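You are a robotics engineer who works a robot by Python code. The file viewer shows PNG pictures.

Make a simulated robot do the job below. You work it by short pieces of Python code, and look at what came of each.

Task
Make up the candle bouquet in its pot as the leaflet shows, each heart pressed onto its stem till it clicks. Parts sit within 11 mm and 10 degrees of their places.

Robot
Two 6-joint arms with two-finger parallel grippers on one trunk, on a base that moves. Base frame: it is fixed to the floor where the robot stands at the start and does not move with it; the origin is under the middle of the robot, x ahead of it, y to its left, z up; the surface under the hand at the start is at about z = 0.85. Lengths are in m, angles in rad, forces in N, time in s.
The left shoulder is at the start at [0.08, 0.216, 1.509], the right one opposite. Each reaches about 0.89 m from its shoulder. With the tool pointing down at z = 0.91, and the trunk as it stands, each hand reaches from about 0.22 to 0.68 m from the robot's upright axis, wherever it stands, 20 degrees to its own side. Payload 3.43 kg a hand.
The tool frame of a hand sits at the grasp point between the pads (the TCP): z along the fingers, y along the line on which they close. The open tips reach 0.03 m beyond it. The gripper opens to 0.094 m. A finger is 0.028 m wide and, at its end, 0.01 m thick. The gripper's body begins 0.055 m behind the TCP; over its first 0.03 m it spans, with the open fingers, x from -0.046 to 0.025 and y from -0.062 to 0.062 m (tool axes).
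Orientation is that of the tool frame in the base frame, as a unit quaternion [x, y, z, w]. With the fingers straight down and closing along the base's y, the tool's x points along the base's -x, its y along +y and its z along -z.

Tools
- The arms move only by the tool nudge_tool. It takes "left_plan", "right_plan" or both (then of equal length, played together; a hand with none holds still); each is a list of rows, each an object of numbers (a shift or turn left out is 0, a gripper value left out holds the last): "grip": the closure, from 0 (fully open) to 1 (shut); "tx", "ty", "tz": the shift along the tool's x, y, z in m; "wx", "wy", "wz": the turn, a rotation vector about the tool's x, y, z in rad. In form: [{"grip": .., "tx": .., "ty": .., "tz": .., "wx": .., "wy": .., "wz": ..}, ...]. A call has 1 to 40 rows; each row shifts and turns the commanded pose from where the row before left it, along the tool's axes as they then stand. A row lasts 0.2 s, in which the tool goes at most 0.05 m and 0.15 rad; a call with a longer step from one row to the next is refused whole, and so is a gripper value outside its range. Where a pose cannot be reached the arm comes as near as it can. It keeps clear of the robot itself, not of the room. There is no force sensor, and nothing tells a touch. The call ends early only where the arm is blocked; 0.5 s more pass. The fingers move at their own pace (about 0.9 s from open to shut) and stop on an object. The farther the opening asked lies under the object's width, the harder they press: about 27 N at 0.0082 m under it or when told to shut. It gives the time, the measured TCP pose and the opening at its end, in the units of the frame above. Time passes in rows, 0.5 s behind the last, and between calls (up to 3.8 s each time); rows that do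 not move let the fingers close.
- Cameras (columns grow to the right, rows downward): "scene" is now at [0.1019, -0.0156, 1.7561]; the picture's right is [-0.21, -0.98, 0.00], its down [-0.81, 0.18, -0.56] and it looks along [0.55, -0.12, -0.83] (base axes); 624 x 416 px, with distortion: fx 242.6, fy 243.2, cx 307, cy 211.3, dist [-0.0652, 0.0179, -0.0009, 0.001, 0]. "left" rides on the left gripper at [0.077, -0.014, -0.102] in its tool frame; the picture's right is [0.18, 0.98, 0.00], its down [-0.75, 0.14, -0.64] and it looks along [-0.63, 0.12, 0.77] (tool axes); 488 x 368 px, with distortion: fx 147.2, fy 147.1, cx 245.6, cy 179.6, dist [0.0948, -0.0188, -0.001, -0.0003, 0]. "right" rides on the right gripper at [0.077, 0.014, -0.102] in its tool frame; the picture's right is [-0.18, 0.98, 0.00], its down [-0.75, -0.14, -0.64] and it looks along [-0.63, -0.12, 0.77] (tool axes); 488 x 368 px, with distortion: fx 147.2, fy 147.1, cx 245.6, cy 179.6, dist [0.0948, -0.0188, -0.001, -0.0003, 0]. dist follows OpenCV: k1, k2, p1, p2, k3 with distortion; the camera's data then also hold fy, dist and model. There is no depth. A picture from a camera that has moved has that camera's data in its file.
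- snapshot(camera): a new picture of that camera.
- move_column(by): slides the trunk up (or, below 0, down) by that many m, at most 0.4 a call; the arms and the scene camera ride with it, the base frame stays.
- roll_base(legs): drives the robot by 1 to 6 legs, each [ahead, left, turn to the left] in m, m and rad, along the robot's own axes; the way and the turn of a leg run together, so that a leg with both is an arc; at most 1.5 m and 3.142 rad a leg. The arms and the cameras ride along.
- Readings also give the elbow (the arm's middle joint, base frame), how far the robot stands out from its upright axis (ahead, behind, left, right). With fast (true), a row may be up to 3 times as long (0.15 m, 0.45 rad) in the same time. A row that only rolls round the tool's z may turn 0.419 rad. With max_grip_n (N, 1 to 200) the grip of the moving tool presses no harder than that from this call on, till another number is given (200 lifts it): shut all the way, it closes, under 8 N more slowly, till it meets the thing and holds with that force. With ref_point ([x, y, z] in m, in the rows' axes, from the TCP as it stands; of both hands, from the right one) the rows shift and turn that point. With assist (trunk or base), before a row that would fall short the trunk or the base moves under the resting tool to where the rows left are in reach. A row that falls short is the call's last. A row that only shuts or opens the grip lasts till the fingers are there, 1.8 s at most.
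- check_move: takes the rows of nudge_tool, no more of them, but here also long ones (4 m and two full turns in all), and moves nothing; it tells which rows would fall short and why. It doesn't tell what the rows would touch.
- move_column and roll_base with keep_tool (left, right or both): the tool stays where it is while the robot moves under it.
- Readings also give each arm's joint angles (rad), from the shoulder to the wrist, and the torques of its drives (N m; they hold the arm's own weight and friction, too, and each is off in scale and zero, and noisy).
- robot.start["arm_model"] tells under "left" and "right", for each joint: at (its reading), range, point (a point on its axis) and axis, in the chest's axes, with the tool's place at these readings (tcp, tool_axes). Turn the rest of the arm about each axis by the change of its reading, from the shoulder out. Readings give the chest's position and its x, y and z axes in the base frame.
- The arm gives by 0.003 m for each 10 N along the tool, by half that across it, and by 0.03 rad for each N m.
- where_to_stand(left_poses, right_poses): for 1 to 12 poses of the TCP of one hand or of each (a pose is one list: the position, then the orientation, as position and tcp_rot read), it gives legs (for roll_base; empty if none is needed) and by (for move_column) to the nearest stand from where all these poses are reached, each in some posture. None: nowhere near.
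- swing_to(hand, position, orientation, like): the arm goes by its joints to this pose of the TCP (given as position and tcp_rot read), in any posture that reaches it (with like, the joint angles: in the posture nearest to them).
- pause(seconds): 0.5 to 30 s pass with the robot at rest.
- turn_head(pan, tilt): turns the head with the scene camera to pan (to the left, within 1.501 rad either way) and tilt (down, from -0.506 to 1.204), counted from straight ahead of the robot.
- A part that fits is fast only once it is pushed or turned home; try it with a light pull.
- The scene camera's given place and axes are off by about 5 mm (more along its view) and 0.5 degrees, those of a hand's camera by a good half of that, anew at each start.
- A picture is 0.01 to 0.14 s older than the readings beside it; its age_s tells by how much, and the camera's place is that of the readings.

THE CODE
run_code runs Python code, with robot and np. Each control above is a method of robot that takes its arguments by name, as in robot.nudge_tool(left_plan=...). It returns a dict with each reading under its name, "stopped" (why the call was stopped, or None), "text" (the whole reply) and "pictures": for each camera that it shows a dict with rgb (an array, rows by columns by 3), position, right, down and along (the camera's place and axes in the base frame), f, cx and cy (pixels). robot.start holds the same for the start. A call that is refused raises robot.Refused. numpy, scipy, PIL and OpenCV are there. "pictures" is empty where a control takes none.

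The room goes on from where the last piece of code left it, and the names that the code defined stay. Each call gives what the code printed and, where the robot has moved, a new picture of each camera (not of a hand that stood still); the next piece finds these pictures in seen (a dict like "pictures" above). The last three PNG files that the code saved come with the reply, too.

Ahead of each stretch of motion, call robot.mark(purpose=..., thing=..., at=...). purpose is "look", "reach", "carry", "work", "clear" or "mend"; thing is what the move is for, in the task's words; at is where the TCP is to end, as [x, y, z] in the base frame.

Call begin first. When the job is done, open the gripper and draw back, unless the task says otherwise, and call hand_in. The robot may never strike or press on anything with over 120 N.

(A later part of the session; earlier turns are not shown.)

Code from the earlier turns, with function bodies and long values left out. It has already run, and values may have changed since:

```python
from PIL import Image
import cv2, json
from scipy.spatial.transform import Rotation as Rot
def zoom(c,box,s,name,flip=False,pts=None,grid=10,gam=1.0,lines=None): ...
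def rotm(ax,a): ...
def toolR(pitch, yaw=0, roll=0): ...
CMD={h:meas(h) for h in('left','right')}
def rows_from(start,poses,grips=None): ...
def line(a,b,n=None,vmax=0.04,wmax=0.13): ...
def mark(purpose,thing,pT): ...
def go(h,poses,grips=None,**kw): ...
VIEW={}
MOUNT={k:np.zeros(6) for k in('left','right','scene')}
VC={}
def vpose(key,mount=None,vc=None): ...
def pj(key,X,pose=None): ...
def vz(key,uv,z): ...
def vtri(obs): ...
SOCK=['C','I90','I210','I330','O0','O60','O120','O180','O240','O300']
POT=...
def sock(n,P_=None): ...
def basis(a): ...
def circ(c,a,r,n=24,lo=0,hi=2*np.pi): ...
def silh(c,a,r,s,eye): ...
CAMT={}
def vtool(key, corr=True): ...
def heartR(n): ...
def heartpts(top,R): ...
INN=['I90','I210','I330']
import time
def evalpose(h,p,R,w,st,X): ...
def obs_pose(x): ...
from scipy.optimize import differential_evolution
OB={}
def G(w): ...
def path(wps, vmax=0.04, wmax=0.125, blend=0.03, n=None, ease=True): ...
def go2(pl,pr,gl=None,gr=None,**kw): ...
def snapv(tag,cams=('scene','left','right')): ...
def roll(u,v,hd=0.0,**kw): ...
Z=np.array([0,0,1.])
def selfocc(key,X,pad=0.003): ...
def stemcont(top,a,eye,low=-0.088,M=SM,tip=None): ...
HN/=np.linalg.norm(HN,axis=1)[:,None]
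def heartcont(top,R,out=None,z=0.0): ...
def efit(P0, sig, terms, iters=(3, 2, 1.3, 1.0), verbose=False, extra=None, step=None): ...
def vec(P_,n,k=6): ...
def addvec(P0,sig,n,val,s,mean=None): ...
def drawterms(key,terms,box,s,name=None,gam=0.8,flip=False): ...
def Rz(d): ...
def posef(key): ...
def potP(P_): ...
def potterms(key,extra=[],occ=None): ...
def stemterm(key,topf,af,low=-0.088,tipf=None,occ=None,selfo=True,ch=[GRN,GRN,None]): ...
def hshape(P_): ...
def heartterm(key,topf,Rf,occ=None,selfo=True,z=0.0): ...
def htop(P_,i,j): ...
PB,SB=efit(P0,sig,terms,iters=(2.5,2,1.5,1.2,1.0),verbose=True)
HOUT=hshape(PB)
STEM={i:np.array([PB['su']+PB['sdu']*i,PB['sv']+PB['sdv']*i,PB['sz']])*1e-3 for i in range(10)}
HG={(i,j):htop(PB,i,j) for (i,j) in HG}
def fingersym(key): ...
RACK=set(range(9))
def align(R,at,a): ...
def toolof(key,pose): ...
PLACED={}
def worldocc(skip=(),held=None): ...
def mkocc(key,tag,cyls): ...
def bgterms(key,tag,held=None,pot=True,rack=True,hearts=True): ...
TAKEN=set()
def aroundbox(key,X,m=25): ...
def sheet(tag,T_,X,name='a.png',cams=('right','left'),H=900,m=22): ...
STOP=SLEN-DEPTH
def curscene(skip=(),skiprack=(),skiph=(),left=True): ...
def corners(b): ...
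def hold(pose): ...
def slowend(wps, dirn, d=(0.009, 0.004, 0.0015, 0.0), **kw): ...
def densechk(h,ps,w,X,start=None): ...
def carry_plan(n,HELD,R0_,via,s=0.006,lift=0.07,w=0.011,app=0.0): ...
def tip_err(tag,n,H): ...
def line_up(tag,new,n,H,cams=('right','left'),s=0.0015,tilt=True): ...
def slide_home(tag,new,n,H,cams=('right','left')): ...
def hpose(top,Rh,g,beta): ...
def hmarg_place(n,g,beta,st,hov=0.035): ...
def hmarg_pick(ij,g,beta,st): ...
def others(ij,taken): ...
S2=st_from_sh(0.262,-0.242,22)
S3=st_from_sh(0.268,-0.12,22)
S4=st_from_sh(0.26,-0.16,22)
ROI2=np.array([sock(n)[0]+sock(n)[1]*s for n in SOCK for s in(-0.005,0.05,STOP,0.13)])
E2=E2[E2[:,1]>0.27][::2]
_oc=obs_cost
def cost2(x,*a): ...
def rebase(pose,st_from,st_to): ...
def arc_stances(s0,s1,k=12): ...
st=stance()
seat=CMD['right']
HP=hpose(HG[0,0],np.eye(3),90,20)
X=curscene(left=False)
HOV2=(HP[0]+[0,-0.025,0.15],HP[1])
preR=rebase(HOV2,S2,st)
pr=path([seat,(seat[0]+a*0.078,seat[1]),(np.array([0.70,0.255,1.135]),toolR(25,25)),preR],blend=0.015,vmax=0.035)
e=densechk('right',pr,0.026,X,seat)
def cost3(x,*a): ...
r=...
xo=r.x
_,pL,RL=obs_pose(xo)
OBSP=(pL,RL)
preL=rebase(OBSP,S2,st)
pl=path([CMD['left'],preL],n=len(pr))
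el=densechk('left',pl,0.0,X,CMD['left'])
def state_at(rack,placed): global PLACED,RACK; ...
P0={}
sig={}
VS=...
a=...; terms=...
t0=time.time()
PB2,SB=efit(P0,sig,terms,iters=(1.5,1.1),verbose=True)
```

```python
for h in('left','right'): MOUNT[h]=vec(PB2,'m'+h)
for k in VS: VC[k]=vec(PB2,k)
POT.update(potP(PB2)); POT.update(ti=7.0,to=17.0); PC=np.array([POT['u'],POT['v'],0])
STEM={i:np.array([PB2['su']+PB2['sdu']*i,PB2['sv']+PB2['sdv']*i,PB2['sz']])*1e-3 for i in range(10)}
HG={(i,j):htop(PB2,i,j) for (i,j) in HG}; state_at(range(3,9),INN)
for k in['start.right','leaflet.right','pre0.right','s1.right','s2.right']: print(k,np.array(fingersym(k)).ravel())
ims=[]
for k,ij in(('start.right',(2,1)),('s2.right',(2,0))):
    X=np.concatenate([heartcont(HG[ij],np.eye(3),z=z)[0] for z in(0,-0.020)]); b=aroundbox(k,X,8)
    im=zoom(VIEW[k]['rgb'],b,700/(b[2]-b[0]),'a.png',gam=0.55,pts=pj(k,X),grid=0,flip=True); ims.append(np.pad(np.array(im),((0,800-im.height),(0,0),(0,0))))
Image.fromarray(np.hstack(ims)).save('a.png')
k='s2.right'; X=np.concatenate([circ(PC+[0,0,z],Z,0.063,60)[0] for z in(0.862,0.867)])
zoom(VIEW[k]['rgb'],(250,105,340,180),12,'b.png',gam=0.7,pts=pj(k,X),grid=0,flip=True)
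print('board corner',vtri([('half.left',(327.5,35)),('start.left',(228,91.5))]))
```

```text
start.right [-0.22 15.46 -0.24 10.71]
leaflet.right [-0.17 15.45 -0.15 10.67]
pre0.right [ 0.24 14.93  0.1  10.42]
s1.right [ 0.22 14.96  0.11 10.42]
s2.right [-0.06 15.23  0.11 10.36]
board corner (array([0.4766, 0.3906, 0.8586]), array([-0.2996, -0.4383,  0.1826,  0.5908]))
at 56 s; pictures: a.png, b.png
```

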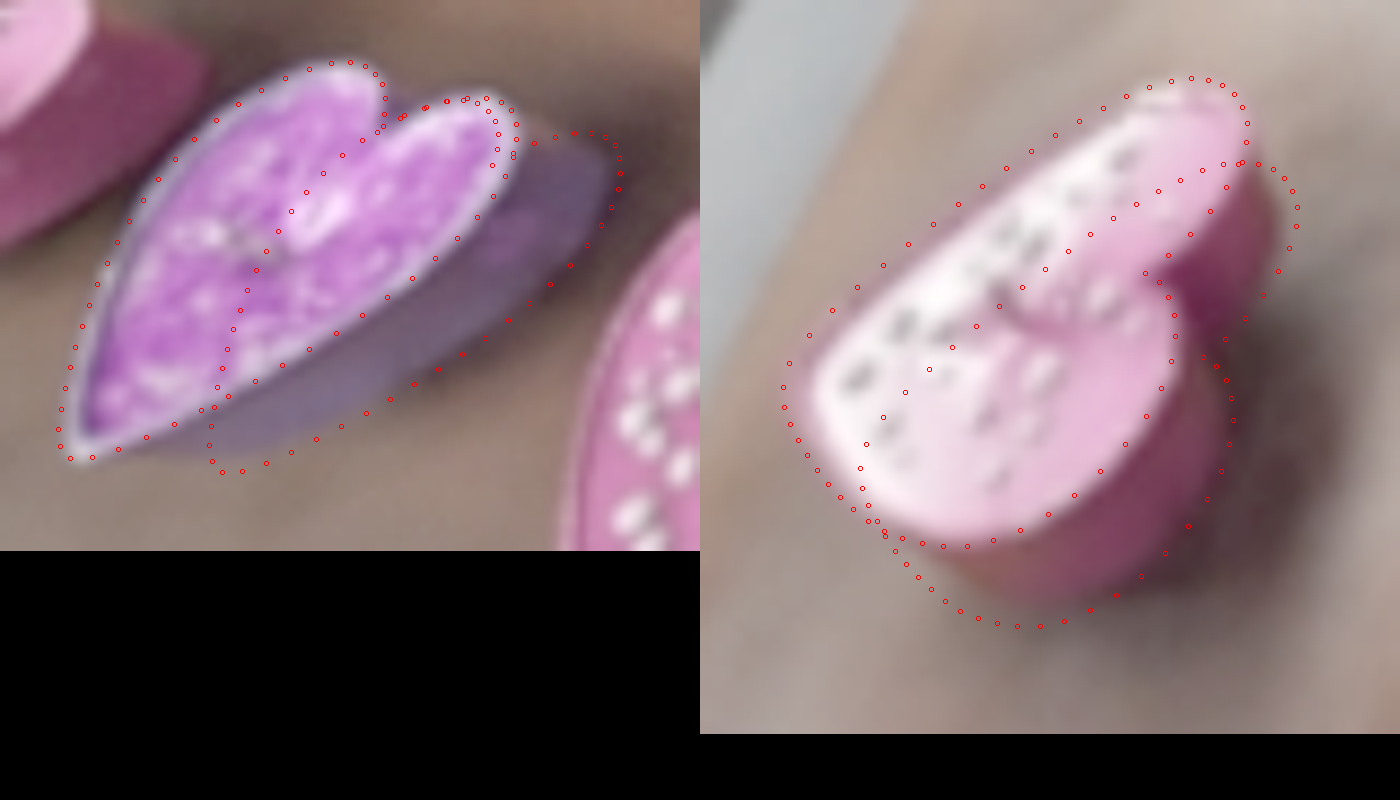

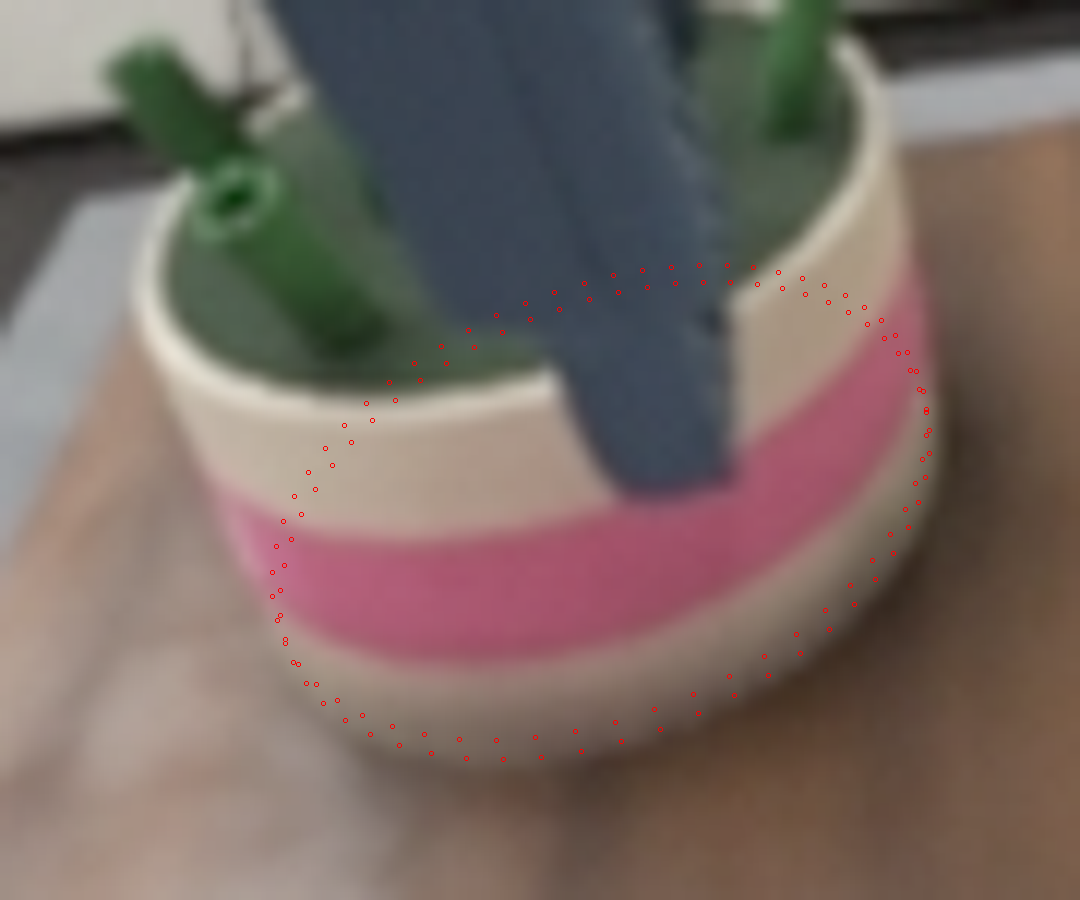

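```python
YC=np.array([0,0.0002,0])
def hgrasp(g,beta):
    R=toolR(beta,g); return np.array([-0.0003,0,-0.005])-R[:,2]*0.016-R@YC,R
ij=(0,0); g,beta=90,20
HP=hpose(HG[ij],np.eye(3),g,beta); CMD['right']=vtool('s2.right')
ps=slowend([CMD['right'],(HP[0]-HP[1][:,2]*0.06,HP[1]),HP],-HP[1][:,2],d=(0.008,0.003,0.0))
e=densechk('right',ps,0.06,curscene(),CMD['right'])
print(robot.check_move(right_plan=rows_from(CMD['right'],ps))['text'])
assert e[:,1].min()>0.005 and e[:,0].min()>0.03
mark('reach','first purple heart',HP[0])
go('right',ps)
snapv('p0',('right',))
def measure_heart_table(tag,ij):
    k=tag+'.right'; P0={};sig={}; addvec(P0,sig,k,VC.get(k,np.zeros(6)),[1,1,1,2,2,2],np.zeros(6))
    addvec(P0,sig,'d',np.zeros(3),[0.7,0.7,0.1]); P0['yaw']=0; sig['yaw']=1.5
    TAKEN.add(ij); T_=bgterms(k,tag); TAKEN.discard(ij)
    T_.append(heartterm(k,lambda P_:HG[ij]+vec(P_,'d',3),lambda P_:Rz(P_['yaw'])))
    Pd,_=efit(P0,sig,T_,iters=(3.5,2,1.3,1.0)); VC[k]=vec(Pd,k); p,R=vtool(k); top=HG[ij]+vec(Pd,'d',3); Rh=Rz(Pd['yaw'])
    print(tag,'vc',VC[k]*1e3,'d',vec(Pd,'d',3)*1e3,'yaw %.1f'%Pd['yaw'],'top in tool',(top-p)@R*1e3,'n',len(T_[-1]['r']),'med',np.median(np.abs(T_[-1]['r'])).round(2))
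    return top,Rh,T_
top,Rh,T_=measure_heart_table('p0',ij); print('wanted',(HG[ij]-HP[0])@HP[1]*1e3)
drawterms('p0.right',T_,(150,60,350,230),6,'a.png',flip=True);
```

```text
right 8 rows; clr [77 72 44 14  8  8  8  8] 
  marg [0.38 0.44 0.53 0.54 0.42 0.34 0.3  0.28]
every row is in reach
right meas [0.6828 0.124  0.9041] err mm [ 0.5398 -3.8272  0.8703] rot err deg [ 0.0043  0.1176 -0.1172] w 0.0597 q [-0.22, 0.496, 0.0, 0.838, 0.309, -1.145, -1.047] chest z 1.5078
p0 vc [-0.3153  0.6427  0.1602  0.6298  0.5968 -2.3918] d [-0.2569  0.2876  0.0096] yaw -0.5 top in tool [-4.5882 -0.2724 12.7576] n 50 med 0.11
wanted [-1.7101 -0.1    11.3015]
at 58 s; pictures: scene, right, a.png
```

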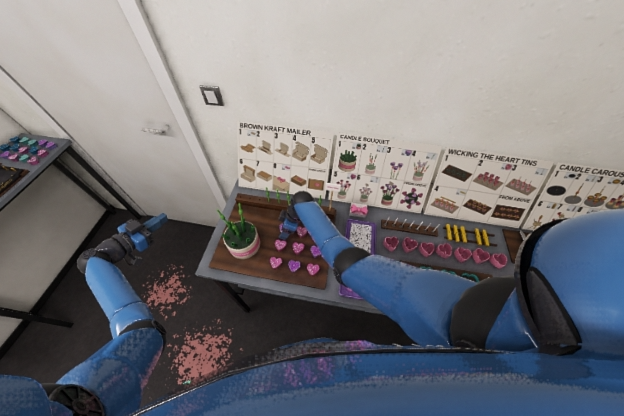

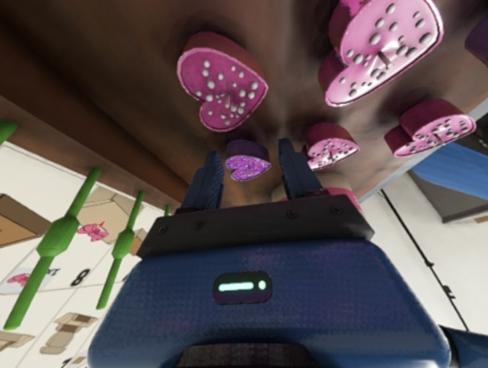

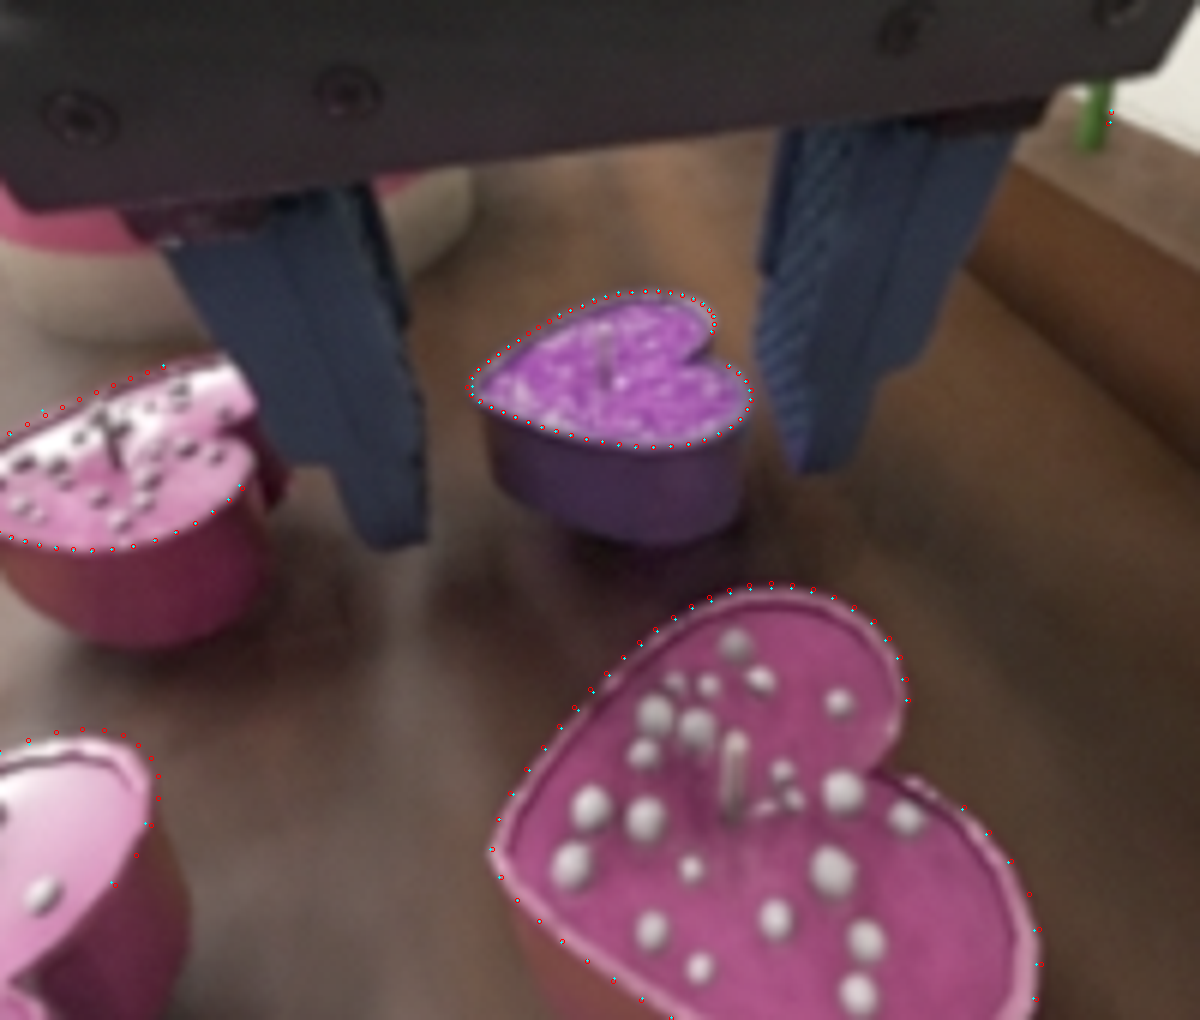

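```python
P0={};sig={}; ks=['p0.right','start.right','s2.right']
for k in ks: addvec(P0,sig,k,VC[k],[1,1,1,2,2,2],np.zeros(6))
for i in range(9): P0['hs%d'%i]=0; sig['hs%d'%i]=1.0
T_=[]
for k in ks:
    for ij_ in HG:
        if k!='p0.right' and ij_[1]==0 and ij_[0]==0: continue
        addvec(P0,sig,'d%d%d'%ij_,np.zeros(3),[0.3,0.3,0.1]); t=heartterm(k,lambda P_,ij_=ij_:HG[ij_]+vec(P_,'d%d%d'%ij_,3),lambda P_:Rz(0.2)); t['w']=1.0 if k=='p0.right' else 0.4; t['ch']=None if k=='p0.right' else t['ch']; T_.append(t)
    T_+=bgterms(k,'none',pot=False,hearts=False)
P0['hs0']=P0['hs7']=0; 
def cen(P_): o=hshape(P_); return np.array([(o[:,0].max()+o[:,0].min())*1e3/0.05])
Pd,_=efit(P0,sig,T_,iters=(2,1.5,1.0),extra=cen)
o=hshape(Pd); print([round(Pd['hs%d'%i],2) for i in range(9)],'len',o[:,0].min(),o[:,0].max(),'w',o[:,1].max(), 'old',HOUT[:,0].min(),HOUT[:,0].max(),HOUT[:,1].max())
k='p0.right'; VC[k]=vec(Pd,k)
def zf(box,s): return lambda x,y:(box[2]-x/s-.5,box[3]-y/s-.5)
zz=zf((150,60,350,230),6)
for ij_,b_ in(((0,1),(733,815)),((0,0),(607,385)),((1,0),(119,463))):
    t=HG[ij_]+vec(Pd,'d%d%d'%ij_,3); print(ij_,[(vz(k,zz(*b_),t[2]+dz)[0]-t)*1e3 for dz in(-0.001,-0.003)])
drawterms(k,T_,(150,20,330,190),7,'a.png',flip=True);
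```

```text
[np.float64(-0.69), np.float64(-0.62), np.float64(-0.63), np.float64(-0.52), np.float64(-0.6), np.float64(-0.24), np.float64(-0.0), np.float64(0.08), np.float64(-0.2)] len -0.021628148488630032 0.02161308746248915 w 0.02236991376539865 old -0.022314386698605217 0.021563040499403066 0.022822596618490447
(0, 1) [array([ 0.2577, -1.1229, -1.    ]), array([ 0.5728, -0.007 , -3.    ])]
(0, 0) [array([ 0.2602, -3.6455, -1.    ]), array([ 0.568 , -0.8778, -3.    ])]
(1, 0) [array([ 1.8455, -2.4117, -1.    ]), array([ 0.4052,  0.3763, -3.    ])]
at 58 s; pictures: a.png
```

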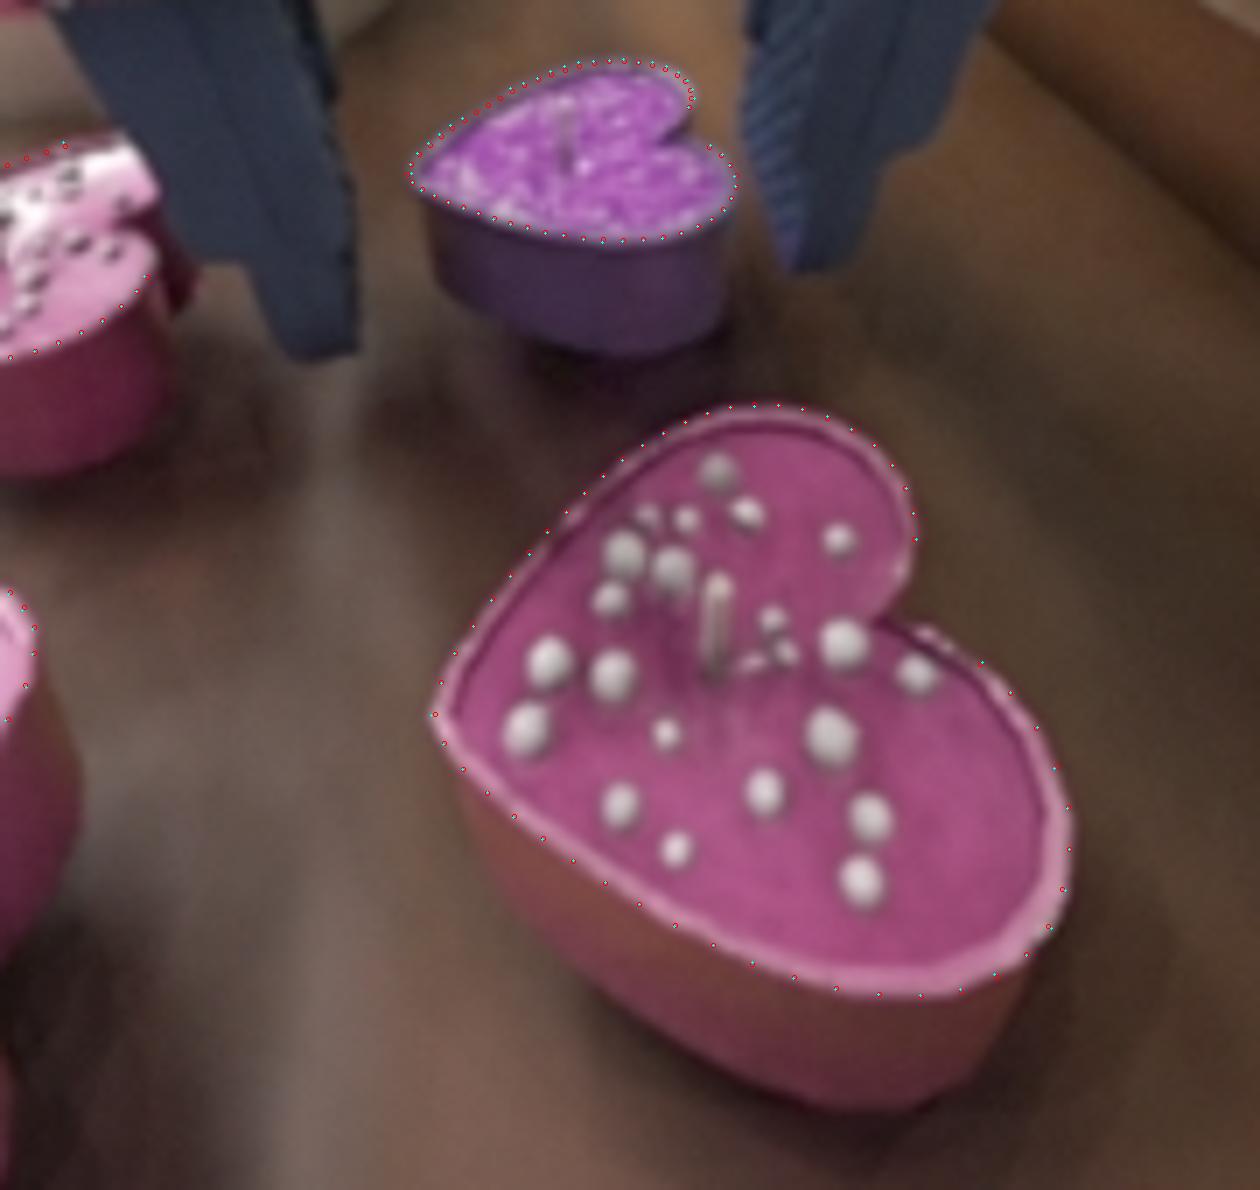

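```python
HOUT=o-[0.0005,0]
for k_ in HG: HG[k_]=HG[k_]+[0.0005,0,0]
def hgrasp(g,beta):
    R=toolR(beta,g); return np.array([-0.0005,0,-0.005])-R[:,2]*0.016-R@YC,R
def grab_heart(tag,ij,g,beta):
    top,Rh,T_=measure_heart_table(tag,ij); CMD['right']=vtool(tag+'.right'); q=hpose(top,Rh,g,beta)
    go('right',[q,hold(q)],[None,1.0]); snapv(tag+'c',('right',))
    top,Rh,T_=measure_heart_table(tag+'c',ij); p,R=vtool(tag+'c.right'); CMD['right']=(p,R); TAKEN.add(ij)
    return dict(t=(top-p)@R,R=R.T@Rh),T_
ij=(0,0); mark('reach','first purple heart',HP[0])
HH,T_=grab_heart('p0',ij,g,beta); print(HH)
drawterms('p0c.right',T_,(190,120,310,220),9,'a.png',flip=True);
```

```text
p0 vc [-1.1825  0.5433  1.0006  1.6599  2.9046  0.7876] d [-0.1903 -0.3221  0.0106] yaw -0.7 top in tool [-3.7698 -0.2878 11.7641] n 50 med 0.19
right meas [0.6823 0.1267 0.9032] err mm [-0.007  -0.7666 -0.0403] rot err deg [-0.1569 -0.2678  0.2213] w 0.0419 q [-0.225, 0.497, 0.0, 0.833, 0.305, -1.134, -1.037] chest z 1.5078
p0c vc [-0.3579  0.1603  1.5126 -0.6251  1.2494 -0.9512] d [ 1.5574 -0.9919 -0.0315] yaw 1.1 top in tool [-0.582  -2.0072 11.0761] n 24 med 0.44
{'t': array([-0.0006, -0.002 ,  0.0111]), 'R': array([[-0.0255, -0.9398, -0.3409],
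       [-0.9996,  0.0285, -0.0039],
       [ 0.0133,  0.3407, -0.9401]])}
at 60 s; pictures: scene, right, a.png
```

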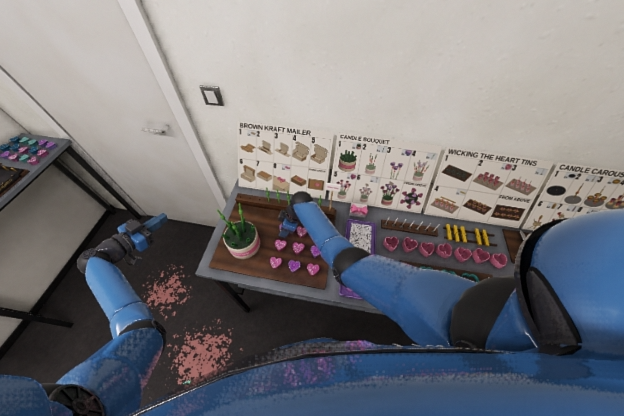

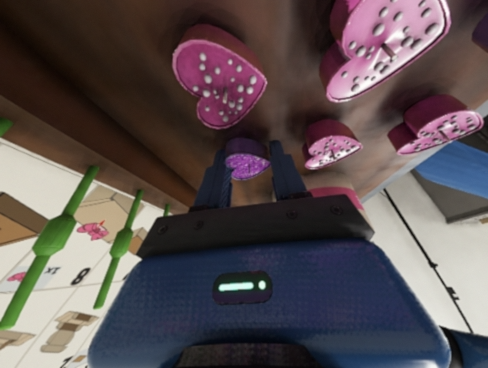

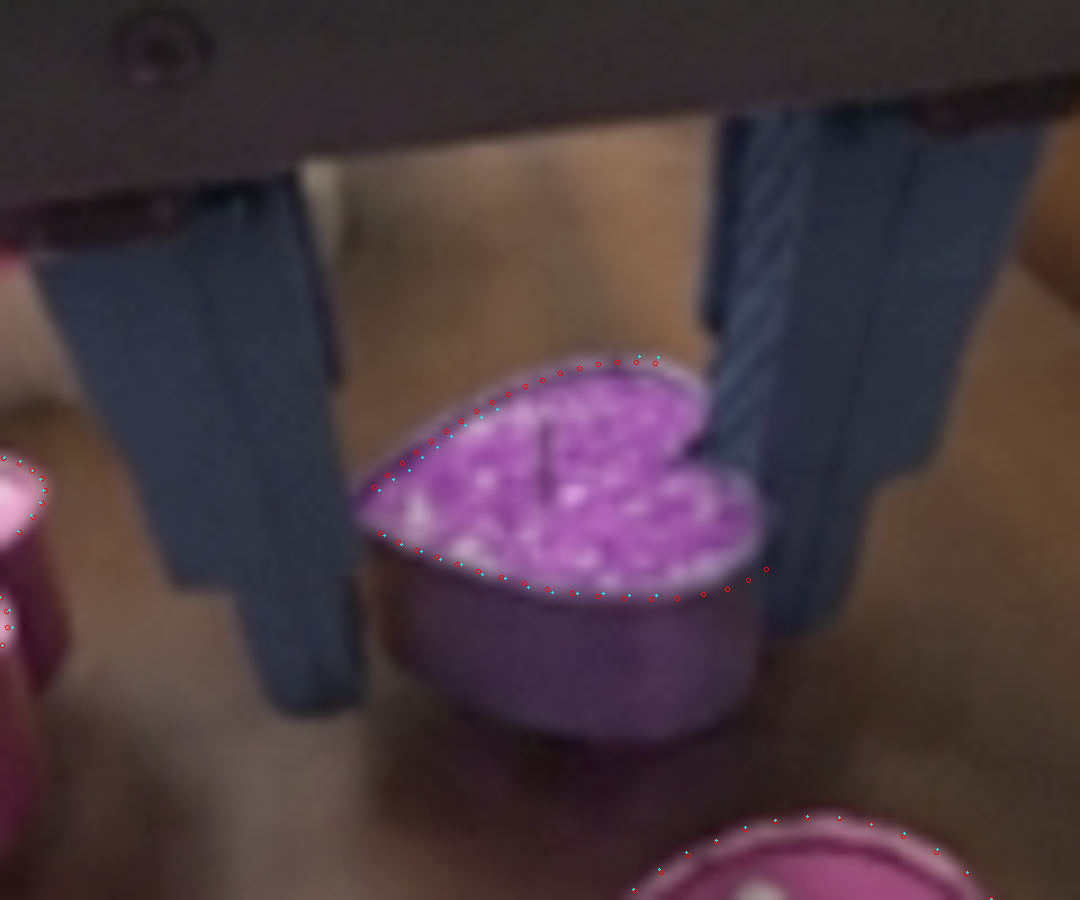

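```python
HH0=0.0325
def inhand_nominal(tag,ij,g,beta):
    p,R=vtool(tag+'c.right'); t=(HG[ij]-p)@R; Rh=R.T.copy(); Rn=toolR(beta,g).T
    t[1]=YC[1]+0.0005*Rn[1,0]
    # the pads square the heart: keep only the turn about the closing axis
    w=Rot.from_matrix(Rh@Rn.T).as_rotvec(); return dict(t=t,R=rotm([0,1,0],w[1])@Rn)
HH=inhand_nominal('p0',ij,g,beta); print(HH)
def stem_frame(n):
    t,a=PLACED[n]; Rh=heartR(n); return t,align(Rh,Z,a)
def heart_target(n,gap,HH,R=None):
    # gap: height of the boss's underside above the stem's top
    t,Rh=stem_frame(n); R=Rh@HH['R'].T if R is None else R
    return t+Rh[:,2]*(gap+HH0)-R@HH['t'],R
def heart_carry_plan(n,HH,via,gap=0.008,lift=0.05,app=0.0):
    tgt=heart_target(n,gap,HH); p0,R0c=CMD['right']; a=PLACED[n][1]
    ps=slowend([CMD['right'],(p0+[0,0,lift],R0c)]+via+[tgt],a,d=(0.006,0.003,0.001,0.0),blend=0.025,vmax=0.035)
    X=curscene(); e=densechk('right',ps,0.042,X,CMD['right']); pp=[CMD['right']]+ps
    dense=[q for a_,b_ in zip(pp[:-1],pp[1:]) for q in line(a_,b_,n=3)]
    from scipy.spatial import cKDTree; kd=cKDTree(X); hp=np.r_[heartpts(HH['t'],HH['R']),HH['t']+circ(np.array([0,0,-HH0]),Z,0.007,8)[0]@HH['R'].T]
    sc=np.array([kd.query(p+hp@R.T)[0].min() for p,R in dense]).reshape(-1,3).min(1); print('  heart',np.round(sc*1e3).astype(int))
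    return ps,(e[:,1].min()>0.007 and e[:,0].min()>0.03 and sc[:-4].min()>0.008)
n='I210'
tg=heart_target(n,0.018,HH); print(tg[0])
ps,ok=heart_carry_plan(n,HH,[(np.array([0.58,0.16,1.12]),toolR(26,50)),(tg[0]+[-0.005,-0.035,0.004],tg[1])]); print(ok)
```

```text
{'t': array([-0.0015, -0.0003,  0.0114]), 'R': array([[-0.    , -0.9401, -0.3409],
       [-1.    ,  0.    ,  0.    ],
       [ 0.    ,  0.3409, -0.9401]])}
[0.5506 0.2568 1.1591]
right 16 rows; clr [21 22 41 61 61 73 69 55 37 34 36 38 31 29 27 26] 
  marg [0.31 0.45 0.62 0.56 0.51 0.45 0.38 0.32 0.29 0.24 0.24 0.25 0.27 0.29 0.3  0.3 ]
  heart [27 29 48 62 69 76 83 72 51 39 25 24 15 12 10  9]
True
at 60 s; pictures: none, as the robot has not moved
```

```python
mark('carry','first purple heart',heart_target(n,-0.01,HH)[0])
go('right',ps)
snapv('q0',('right','left'))
def bgfit(tag,cams=('right','left'),held=None):
    for c in cams:
        k=tag+'.'+c; Pq={};sq={}; addvec(Pq,sq,k,VC.get(k,np.zeros(6)),[1.5,1.5,1.5,3,3,3],np.zeros(6)); Tq=bgterms(k,tag,held); Pq,_=efit(Pq,sq,Tq,iters=(3.5,2,1.3)); VC[k]=vec(Pq,k); print(k,VC[k]*1e3)
p,R=vtool('q0.right'); bgfit('q0',held=[(p+R@HH['t'],R@HH['R'][:,2],0.026,-0.034,0.002)])
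p,R=vtool('q0.right'); top=p+R@HH['t']; Rh=R@HH['R']; t,a=PLACED[n]
for c,nm in(('right','a.png'),('left','b.png')):
    k='q0.'+c; X=np.r_[heartcont(top,Rh)[0][::2],heartcont(top,Rh,z=-0.019)[0][::2],circ(top-Rh[:,2]*HH0,Rh[:,2],0.006,12)[0],stemcont(t,a,vpose(k)[0])[0]]
    b=aroundbox(k,X,10); s=min(1100/(b[3]-b[1]),700/(b[2]-b[0]))
    i1=zoom(VIEW[k]['rgb'],b,s,nm,gam=0.7,pts=pj(k,X),grid=0,flip=True); i2=zoom(VIEW[k]['rgb'],b,s,nm,gam=0.55,grid=0,flip=True); Image.fromarray(np.hstack([np.array(i1),np.array(i2)])).save(nm); print(b,s)
```

```text
right meas [0.5527 0.2557 1.1513] err mm [ 1.0952 -1.792   2.1165] rot err deg [ 0.1064  0.0233 -0.2116] w 0.0419 q [-0.75, 0.478, 0.0, 1.628, -0.271, -1.71, 0.538] chest z 1.5078
q0.right [-1.1353 -0.0135 -1.5679 -1.6584  2.9166  2.0432]
q0.left [ 0.7886  1.0513 -0.1245 -0.4658  0.1329 -0.4527]
(213, 78, 281, 189) 9.90990990990991
(42, 67, 111, 193) 8.73015873015873
at 63 s; pictures: scene, right, a.png, b.png
```

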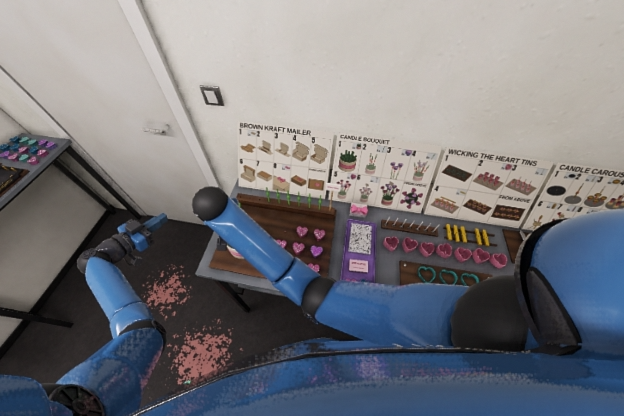

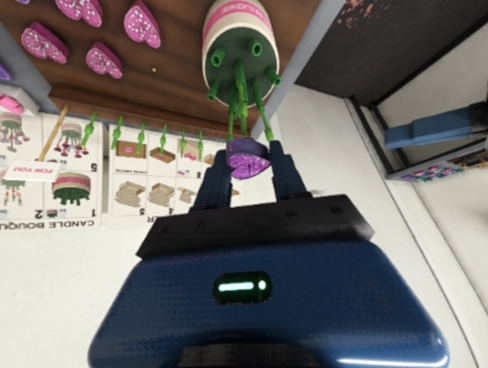

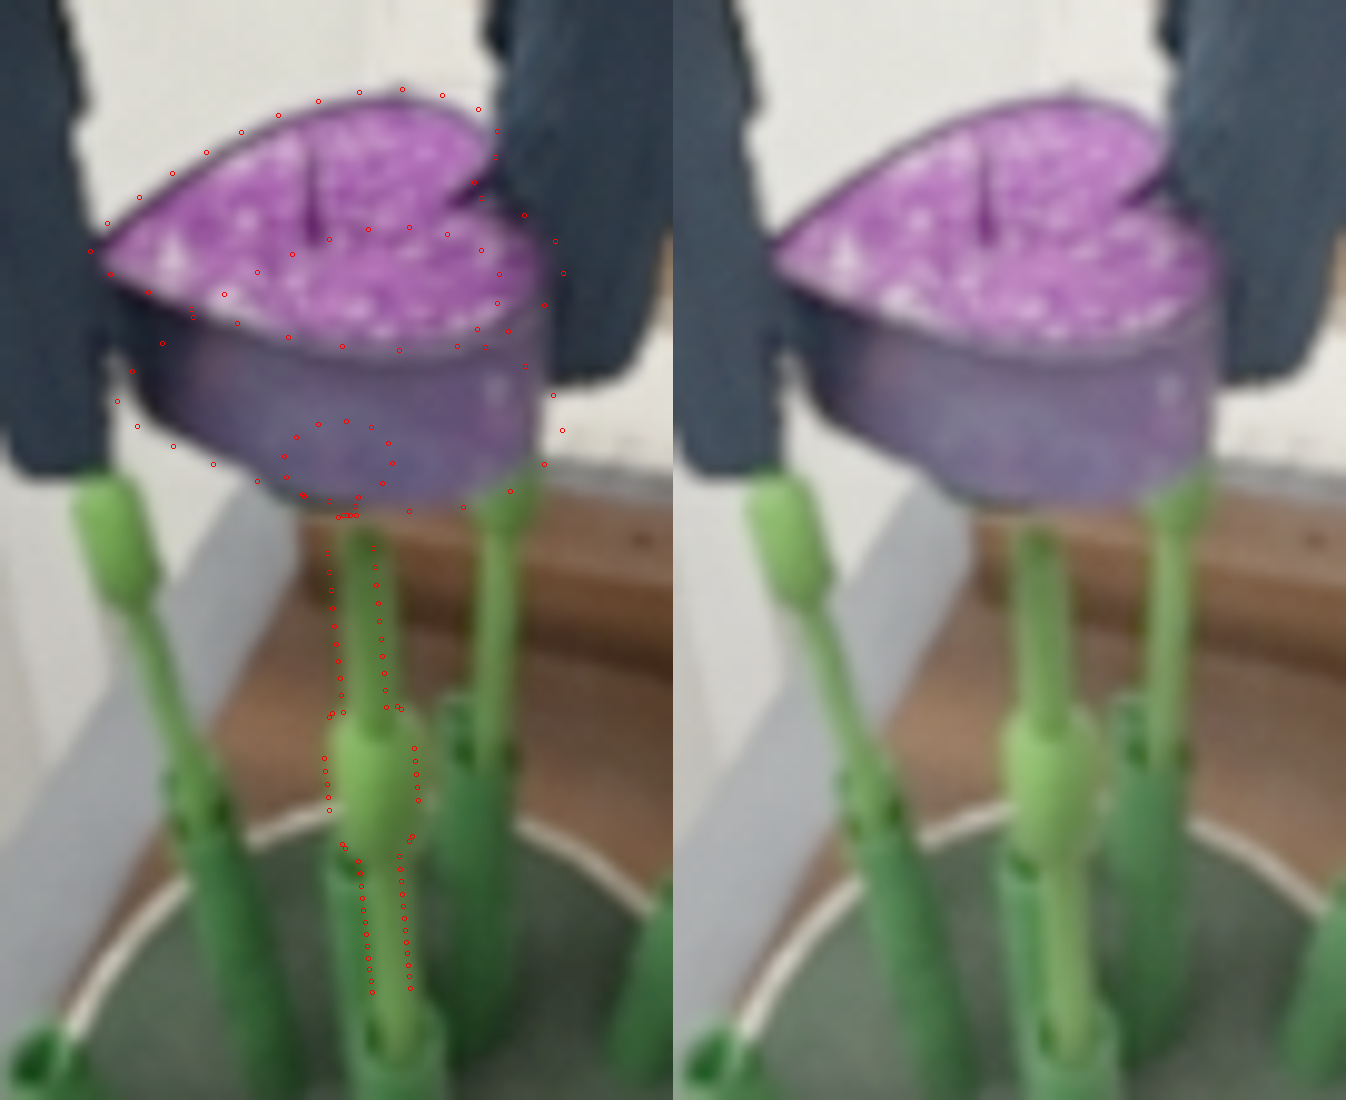

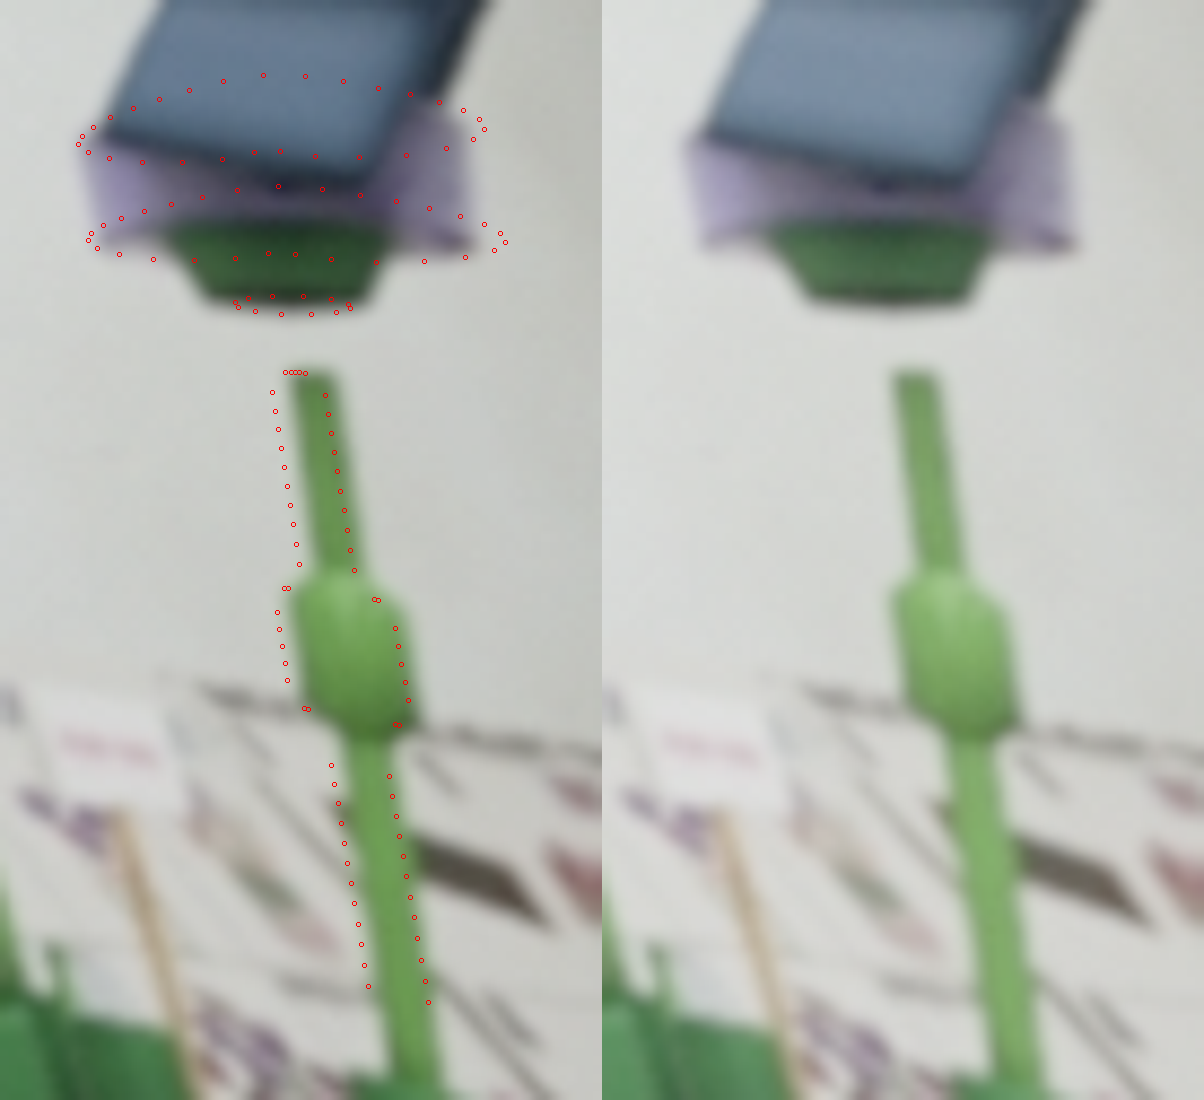

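```python
HM=dict(ht=0.0195,ins=0.002,r1=0.012,r2=0.0085,h=0.0315,bx=0.0)
HNN=np.c_[HN[:,1],-HN[:,0]]; HNN*=np.sign((HNN*HOUT).sum(1).mean())
def hm(P_):
    M=dict(HM)
    for k in HM:
        if 'h_'+k in P_: M[k]=P_['h_'+k]*1e-3
    return M
def heartsil(top,R,eye,M,ext):
    bot=HOUT*(1-M['ins']/0.022); a=R[:,2]; Xs=[];Ts=[]
    for o_,z in((HOUT,0),(bot,-M['ht'])):
        X,T=heartcont(top,R,o_,z); Xs.append(X);Ts.append(T)
    for j in ext:
        f=np.linspace(0.2,0.8,5)[:,None]; A_,B_=Xs[0][j],Xs[1][j]; Xs.append(A_+(B_-A_)*f); Ts.append(np.tile((B_-A_)/np.linalg.norm(B_-A_),(5,1)))
    c0=top+R[:,0]*M['bx']; s=np.linspace(0.25,0.85,5); S=[silh(c0,a,M['r1']+(M['r2']-M['r1'])*x,[-M['ht']-(M['h']-M['ht'])*x],eye)[0] for x in s]; S=np.array(S)
    for k in(0,1):
        d=S[-1,k]-S[0,k]; Xs.append(S[:,k]); Ts.append(np.tile(d/np.linalg.norm(d),(5,1)))
    t=np.linspace(0,2*np.pi,28,endpoint=False)[:,None]
    Xs.append(c0-a*M['h']+M['r2']*(np.cos(t)*R[:,0]+np.sin(t)*R[:,1])); Ts.append(-np.sin(t)*R[:,0]+np.cos(t)*R[:,1])
    return np.concatenate(Xs),np.concatenate(Ts)
def heartsilterm(key,worldf,P0,occ=None,pad=0.0008):
    pose=posef(key)(P0); top,R=worldf(P0); e=(pose[0]-top)@R; v=HOUT-e[:2]; ang=np.arctan2(v[:,0]*e[1]-v[:,1]*e[0],-(v@e[:2])); ext=(ang.argmin(),ang.argmax()); N=len(HOUT)
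    def cont(P_,eye): return heartsil(*worldf(P_),eye,hm(P_),ext)
    def vis(P_,X,eye):
        pose=posef(key)(P_); uv=pj(key,X,pose).astype(np.float32); top,R=worldf(P_); M=hm(P_)
        ring=pj(key,circ(top-R[:,2]*M['ht'],R[:,2],M['r1'],24)[0],pose).astype(np.float32)
        H1_=cv2.convexHull(uv[:2*N]); H2_=cv2.convexHull(np.r_[uv[-28:],ring])
        d=np.array([max(cv2.pointPolygonTest(H,(float(a),float(b)),True) for H in(H1_,H2_)) for a,b in uv]); v=d<0.2
        v[2*N+10:2*N+20]=np.array([cv2.pointPolygonTest(H1_,(float(a),float(b)),True) for a,b in uv[2*N+10:2*N+20]])<-1.0
        if VIEW[key]['cam']=='right': v&=~selfocc(key,X,pad)
        return v if occ is None else v&~occ(X,eye)
    w=np.ones(2*N+48); w[2*N+10:2*N+20]=1.5
    return dict(key=key,pose=posef(key),cont=cont,vis=vis,ch=None,w=w,min=6)
def measure_heart(tag,n,HH,cams=('right','left'),shape=False,stemfree=True,st=(1.2,0.35,1.2),sa=(8,30,12),up=0.0,fixh=False):
    kr=tag+'.right'; P0={};sig={}; keys=[tag+'.'+c for c in cams]
    for k in keys: addvec(P0,sig,k,VC.get(k,np.zeros(6)),[1.5,1.5,1.5,3,3,3],np.zeros(6))
    pr_=posef(kr)
    def inhand(P_): return HH['t']+vec(P_,'k',3),Rot.from_rotvec(vec(P_,'w',3)).as_matrix()@HH['R']
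    def world(P_):
        p,R=toolof(kr,pr_(P_)); t,Rh=inhand(P_); return p+R@t,R@Rh
    c,a0=sock(n); b1,b2=basis(a0); t0,a1=PLACED[n]
    def stem(P_):
        a=a1+b1*P_['b0']*1e-3+b2*P_['b1']*1e-3; a/=np.linalg.norm(a); return t0-a1*(STOP+0.015)+b1*P_['b2']*1e-3+b2*P_['b3']*1e-3+a*(STOP+0.015+up+P_['b4']*1e-3),a
    p,R=vtool(kr); held=[(p+R@HH['t'],R@HH['R'][:,2],0.026,-0.021,0.002),(p+R@HH['t'],R@HH['R'][:,2],0.014,-0.034,0.002)]
    T_=[]
    for k in keys: T_+=bgterms(k,tag,held)
    P0,_=efit(P0,sig,T_,iters=(3.5,2,1.3))
    for k in keys: VC[k]=vec(P0,k)
    addvec(P0,sig,'k',np.zeros(3),st); addvec(P0,sig,'w',np.zeros(3),sa); addvec(P0,sig,'b',np.zeros(5),[20,20,0.4,0.4,0.6 if stemfree is True else stemfree])
    if shape:
        for k in HM: P0['h_'+k]=HM[k]*1e3; sig['h_'+k]=1.5
    th,Rh=world(P0); held=[(th,Rh[:,2],0.0235,-0.0195,0.001),(th,Rh[:,2],0.0115,-0.033,0.0)]; potcy=[(*sock(m),0.0065,-0.07,0.0) for m in SOCK]; S_=[];H_=[]
    for k in keys:
        S_.append(stemterm(k,lambda P_:stem(P_)[0],lambda P_:stem(P_)[1],low=-0.093,occ=mkocc(k,tag,worldocc([n])+potcy+held))); S_[-1]['w']=1.5
        H_.append(heartsilterm(k,world,P0,occ=mkocc(k,tag,worldocc([n]))))
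    Pd,SG=efit(P0,sig,T_+S_+H_,iters=(3,2,1.3,1.0))
    for k in keys: VC[k]=vec(Pd,k)
    t,Ri=inhand(Pd); ts,a=stem(Pd); th,Rh=world(Pd); M=hm(Pd); boss=th-Rh[:,2]*M['h']+Rh[:,0]*M['bx']; d=boss-ts; gap=d@a; lat=d-gap*a
    yaw=np.degrees(np.arctan2(Rh[:,0]@heartR(n)[:,1],Rh[:,0]@heartR(n)[:,0]))
    print(tag,'gap %.1f'%(gap*1e3),'lateral',lat*1e3,'tilt',np.degrees(Rh[:,2]-a*(a@Rh[:,2])),'yaw %.1f'%yaw,'| heart top s %.1f'%((th-c)@a0*1e3),'stem top s %.1f'%((ts-c)@a0*1e3),'stem lean mm',(ts-c-a0*((ts-c)@a0))*1e3)
    print('   dk',vec(Pd,'k',3)*1e3,'dw',np.degrees(vec(Pd,'w',3)),'n stem',[len(t['r']) for t in S_],'heart',[len(t['r']) for t in H_],'med',[np.median(np.abs(t['r'])).round(2) if len(t['r']) else None for t in S_+H_])
    if shape: print({k:(round(Pd['h_'+k],2),round(SG['h_'+k],2)) for k in HM})
    return dict(H=dict(t=t,R=Ri),stem=(ts,a),gap=gap,lat=lat,T=T_+S_+H_,TT=S_+H_,P=Pd,world=(th,Rh),M=M)
def hview(tag,m,name='a.png',cams=('right','left')):
    th,Rh=m['world']; ts,a=m['stem']; sheet(tag,m['TT'],np.r_[heartcont(th,Rh)[0],[ts-a*0.075]],name=name,H=800,m=10,cams=cams)
m=measure_heart('q0',n,HH,shape=True); hview('q0',m)
```

```text
q0 gap 12.0 lateral [0.7142 2.8753 0.2949] tilt [-0.0069 -0.0499 -0.0045] yaw -0.0 | heart top s 142.3 stem top s 99.3 stem lean mm [-1.2328 -1.72   -0.237 ]
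   dk [0.1774 0.1913 0.5555] dw [-0.0419 -0.8655 -0.0772] n stem [59, 61] heart [50, 46] med [np.float64(0.3), np.float64(0.11), np.float64(0.13), np.float64(0.13)]
{'ht': (np.float64(19.41), np.float64(0.38)), 'ins': (np.float64(1.92), np.float64(0.2)), 'r1': (np.float64(12.67), np.float64(0.85)), 'r2': (np.float64(8.8), np.float64(0.26)), 'h': (np.float64(31.05), np.float64(0.39)), 'bx': (np.float64(-0.46), np.float64(0.45))}
at 63 s; pictures: a.png
```

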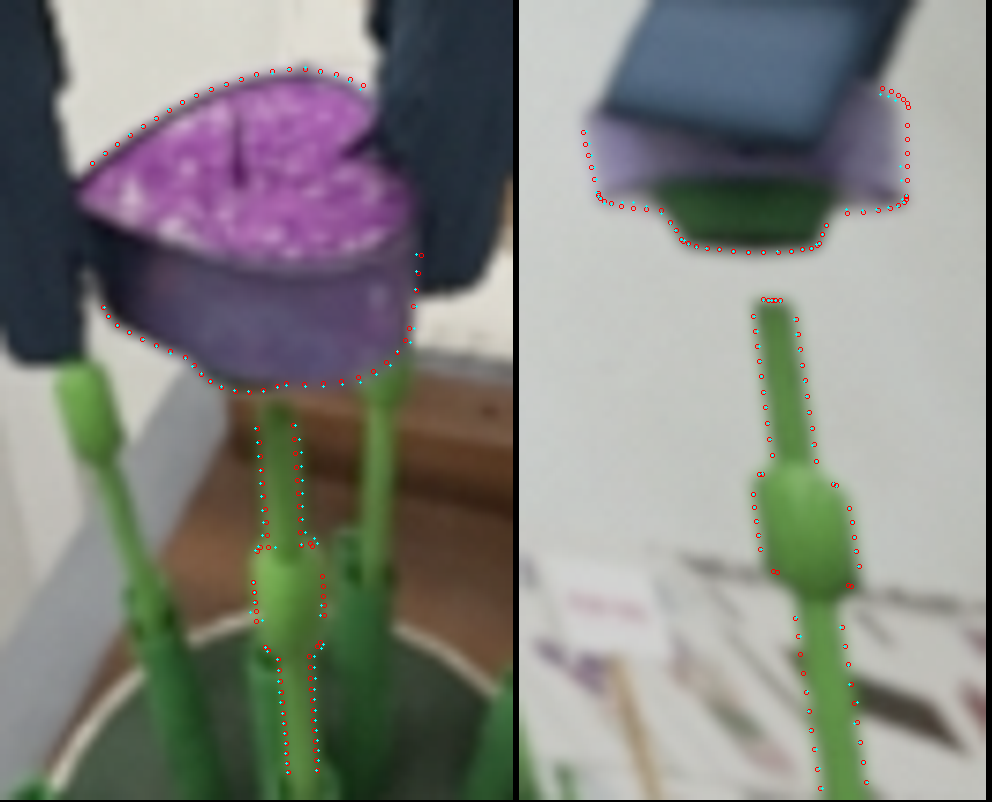

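```python
HM.update(m['M']); HM['bx']=-0.0002; HH0=HM['h']
def heart_shift(n,gap,m,R):
    ts,a=m['stem']; H=m['H']; return ts+a*gap-R@(H['t']-H['R'][:,2]*HM['h']+H['R'][:,0]*HM['bx']),R
def heart_line_up(tag,new,n,m,gap=0.0015,square=False):
    PLACED[n]=m['stem']; CMD['right']=vtool(tag+'.right'); R=CMD['right'][1]
    if square: R=stem_frame(n)[1]@m['H']['R'].T
    gs=np.linspace(m['gap'],gap,4)[1:] if m['gap']>0.008 else [(m['gap']+gap)/2,gap]
    go('right',[heart_shift(n,g_,m,R) for g_ in gs]); snapv(new,('right','left'))
    return measure_heart(new,n,m['H'],st=(0.5,0.3,0.5),sa=(5,10,6))
mark('work','first purple heart',heart_shift(n,-0.01,m,CMD['right'][1])[0])
m=heart_line_up('q0','r0',n,m); hview('r0',m)
```

```text
right meas [0.551  0.2546 1.1396] err mm [ 0.0277 -0.7294 -2.415 ] rot err deg [-0.0958 -0.0613 -0.001 ] w 0.0419 q [-0.75, 0.461, 0.0, 1.614, -0.269, -1.681, 0.545] chest z 1.5078
r0 gap -0.3 lateral [-0.6618 -0.4315 -0.1087] tilt [-0.0809 -0.2911 -0.0302] yaw -0.0 | heart top s 130.1 stem top s 99.4 stem lean mm [-1.364  -1.5324 -0.2394]
   dk [-0.0039  0.0873  0.0746] dw [-0.0036 -0.1539  0.0375] n stem [48, 56] heart [44, 52] med [np.float64(0.25), np.float64(0.2), np.float64(0.11), np.float64(0.23)]
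at 64 s; pictures: scene, right, a.png
```

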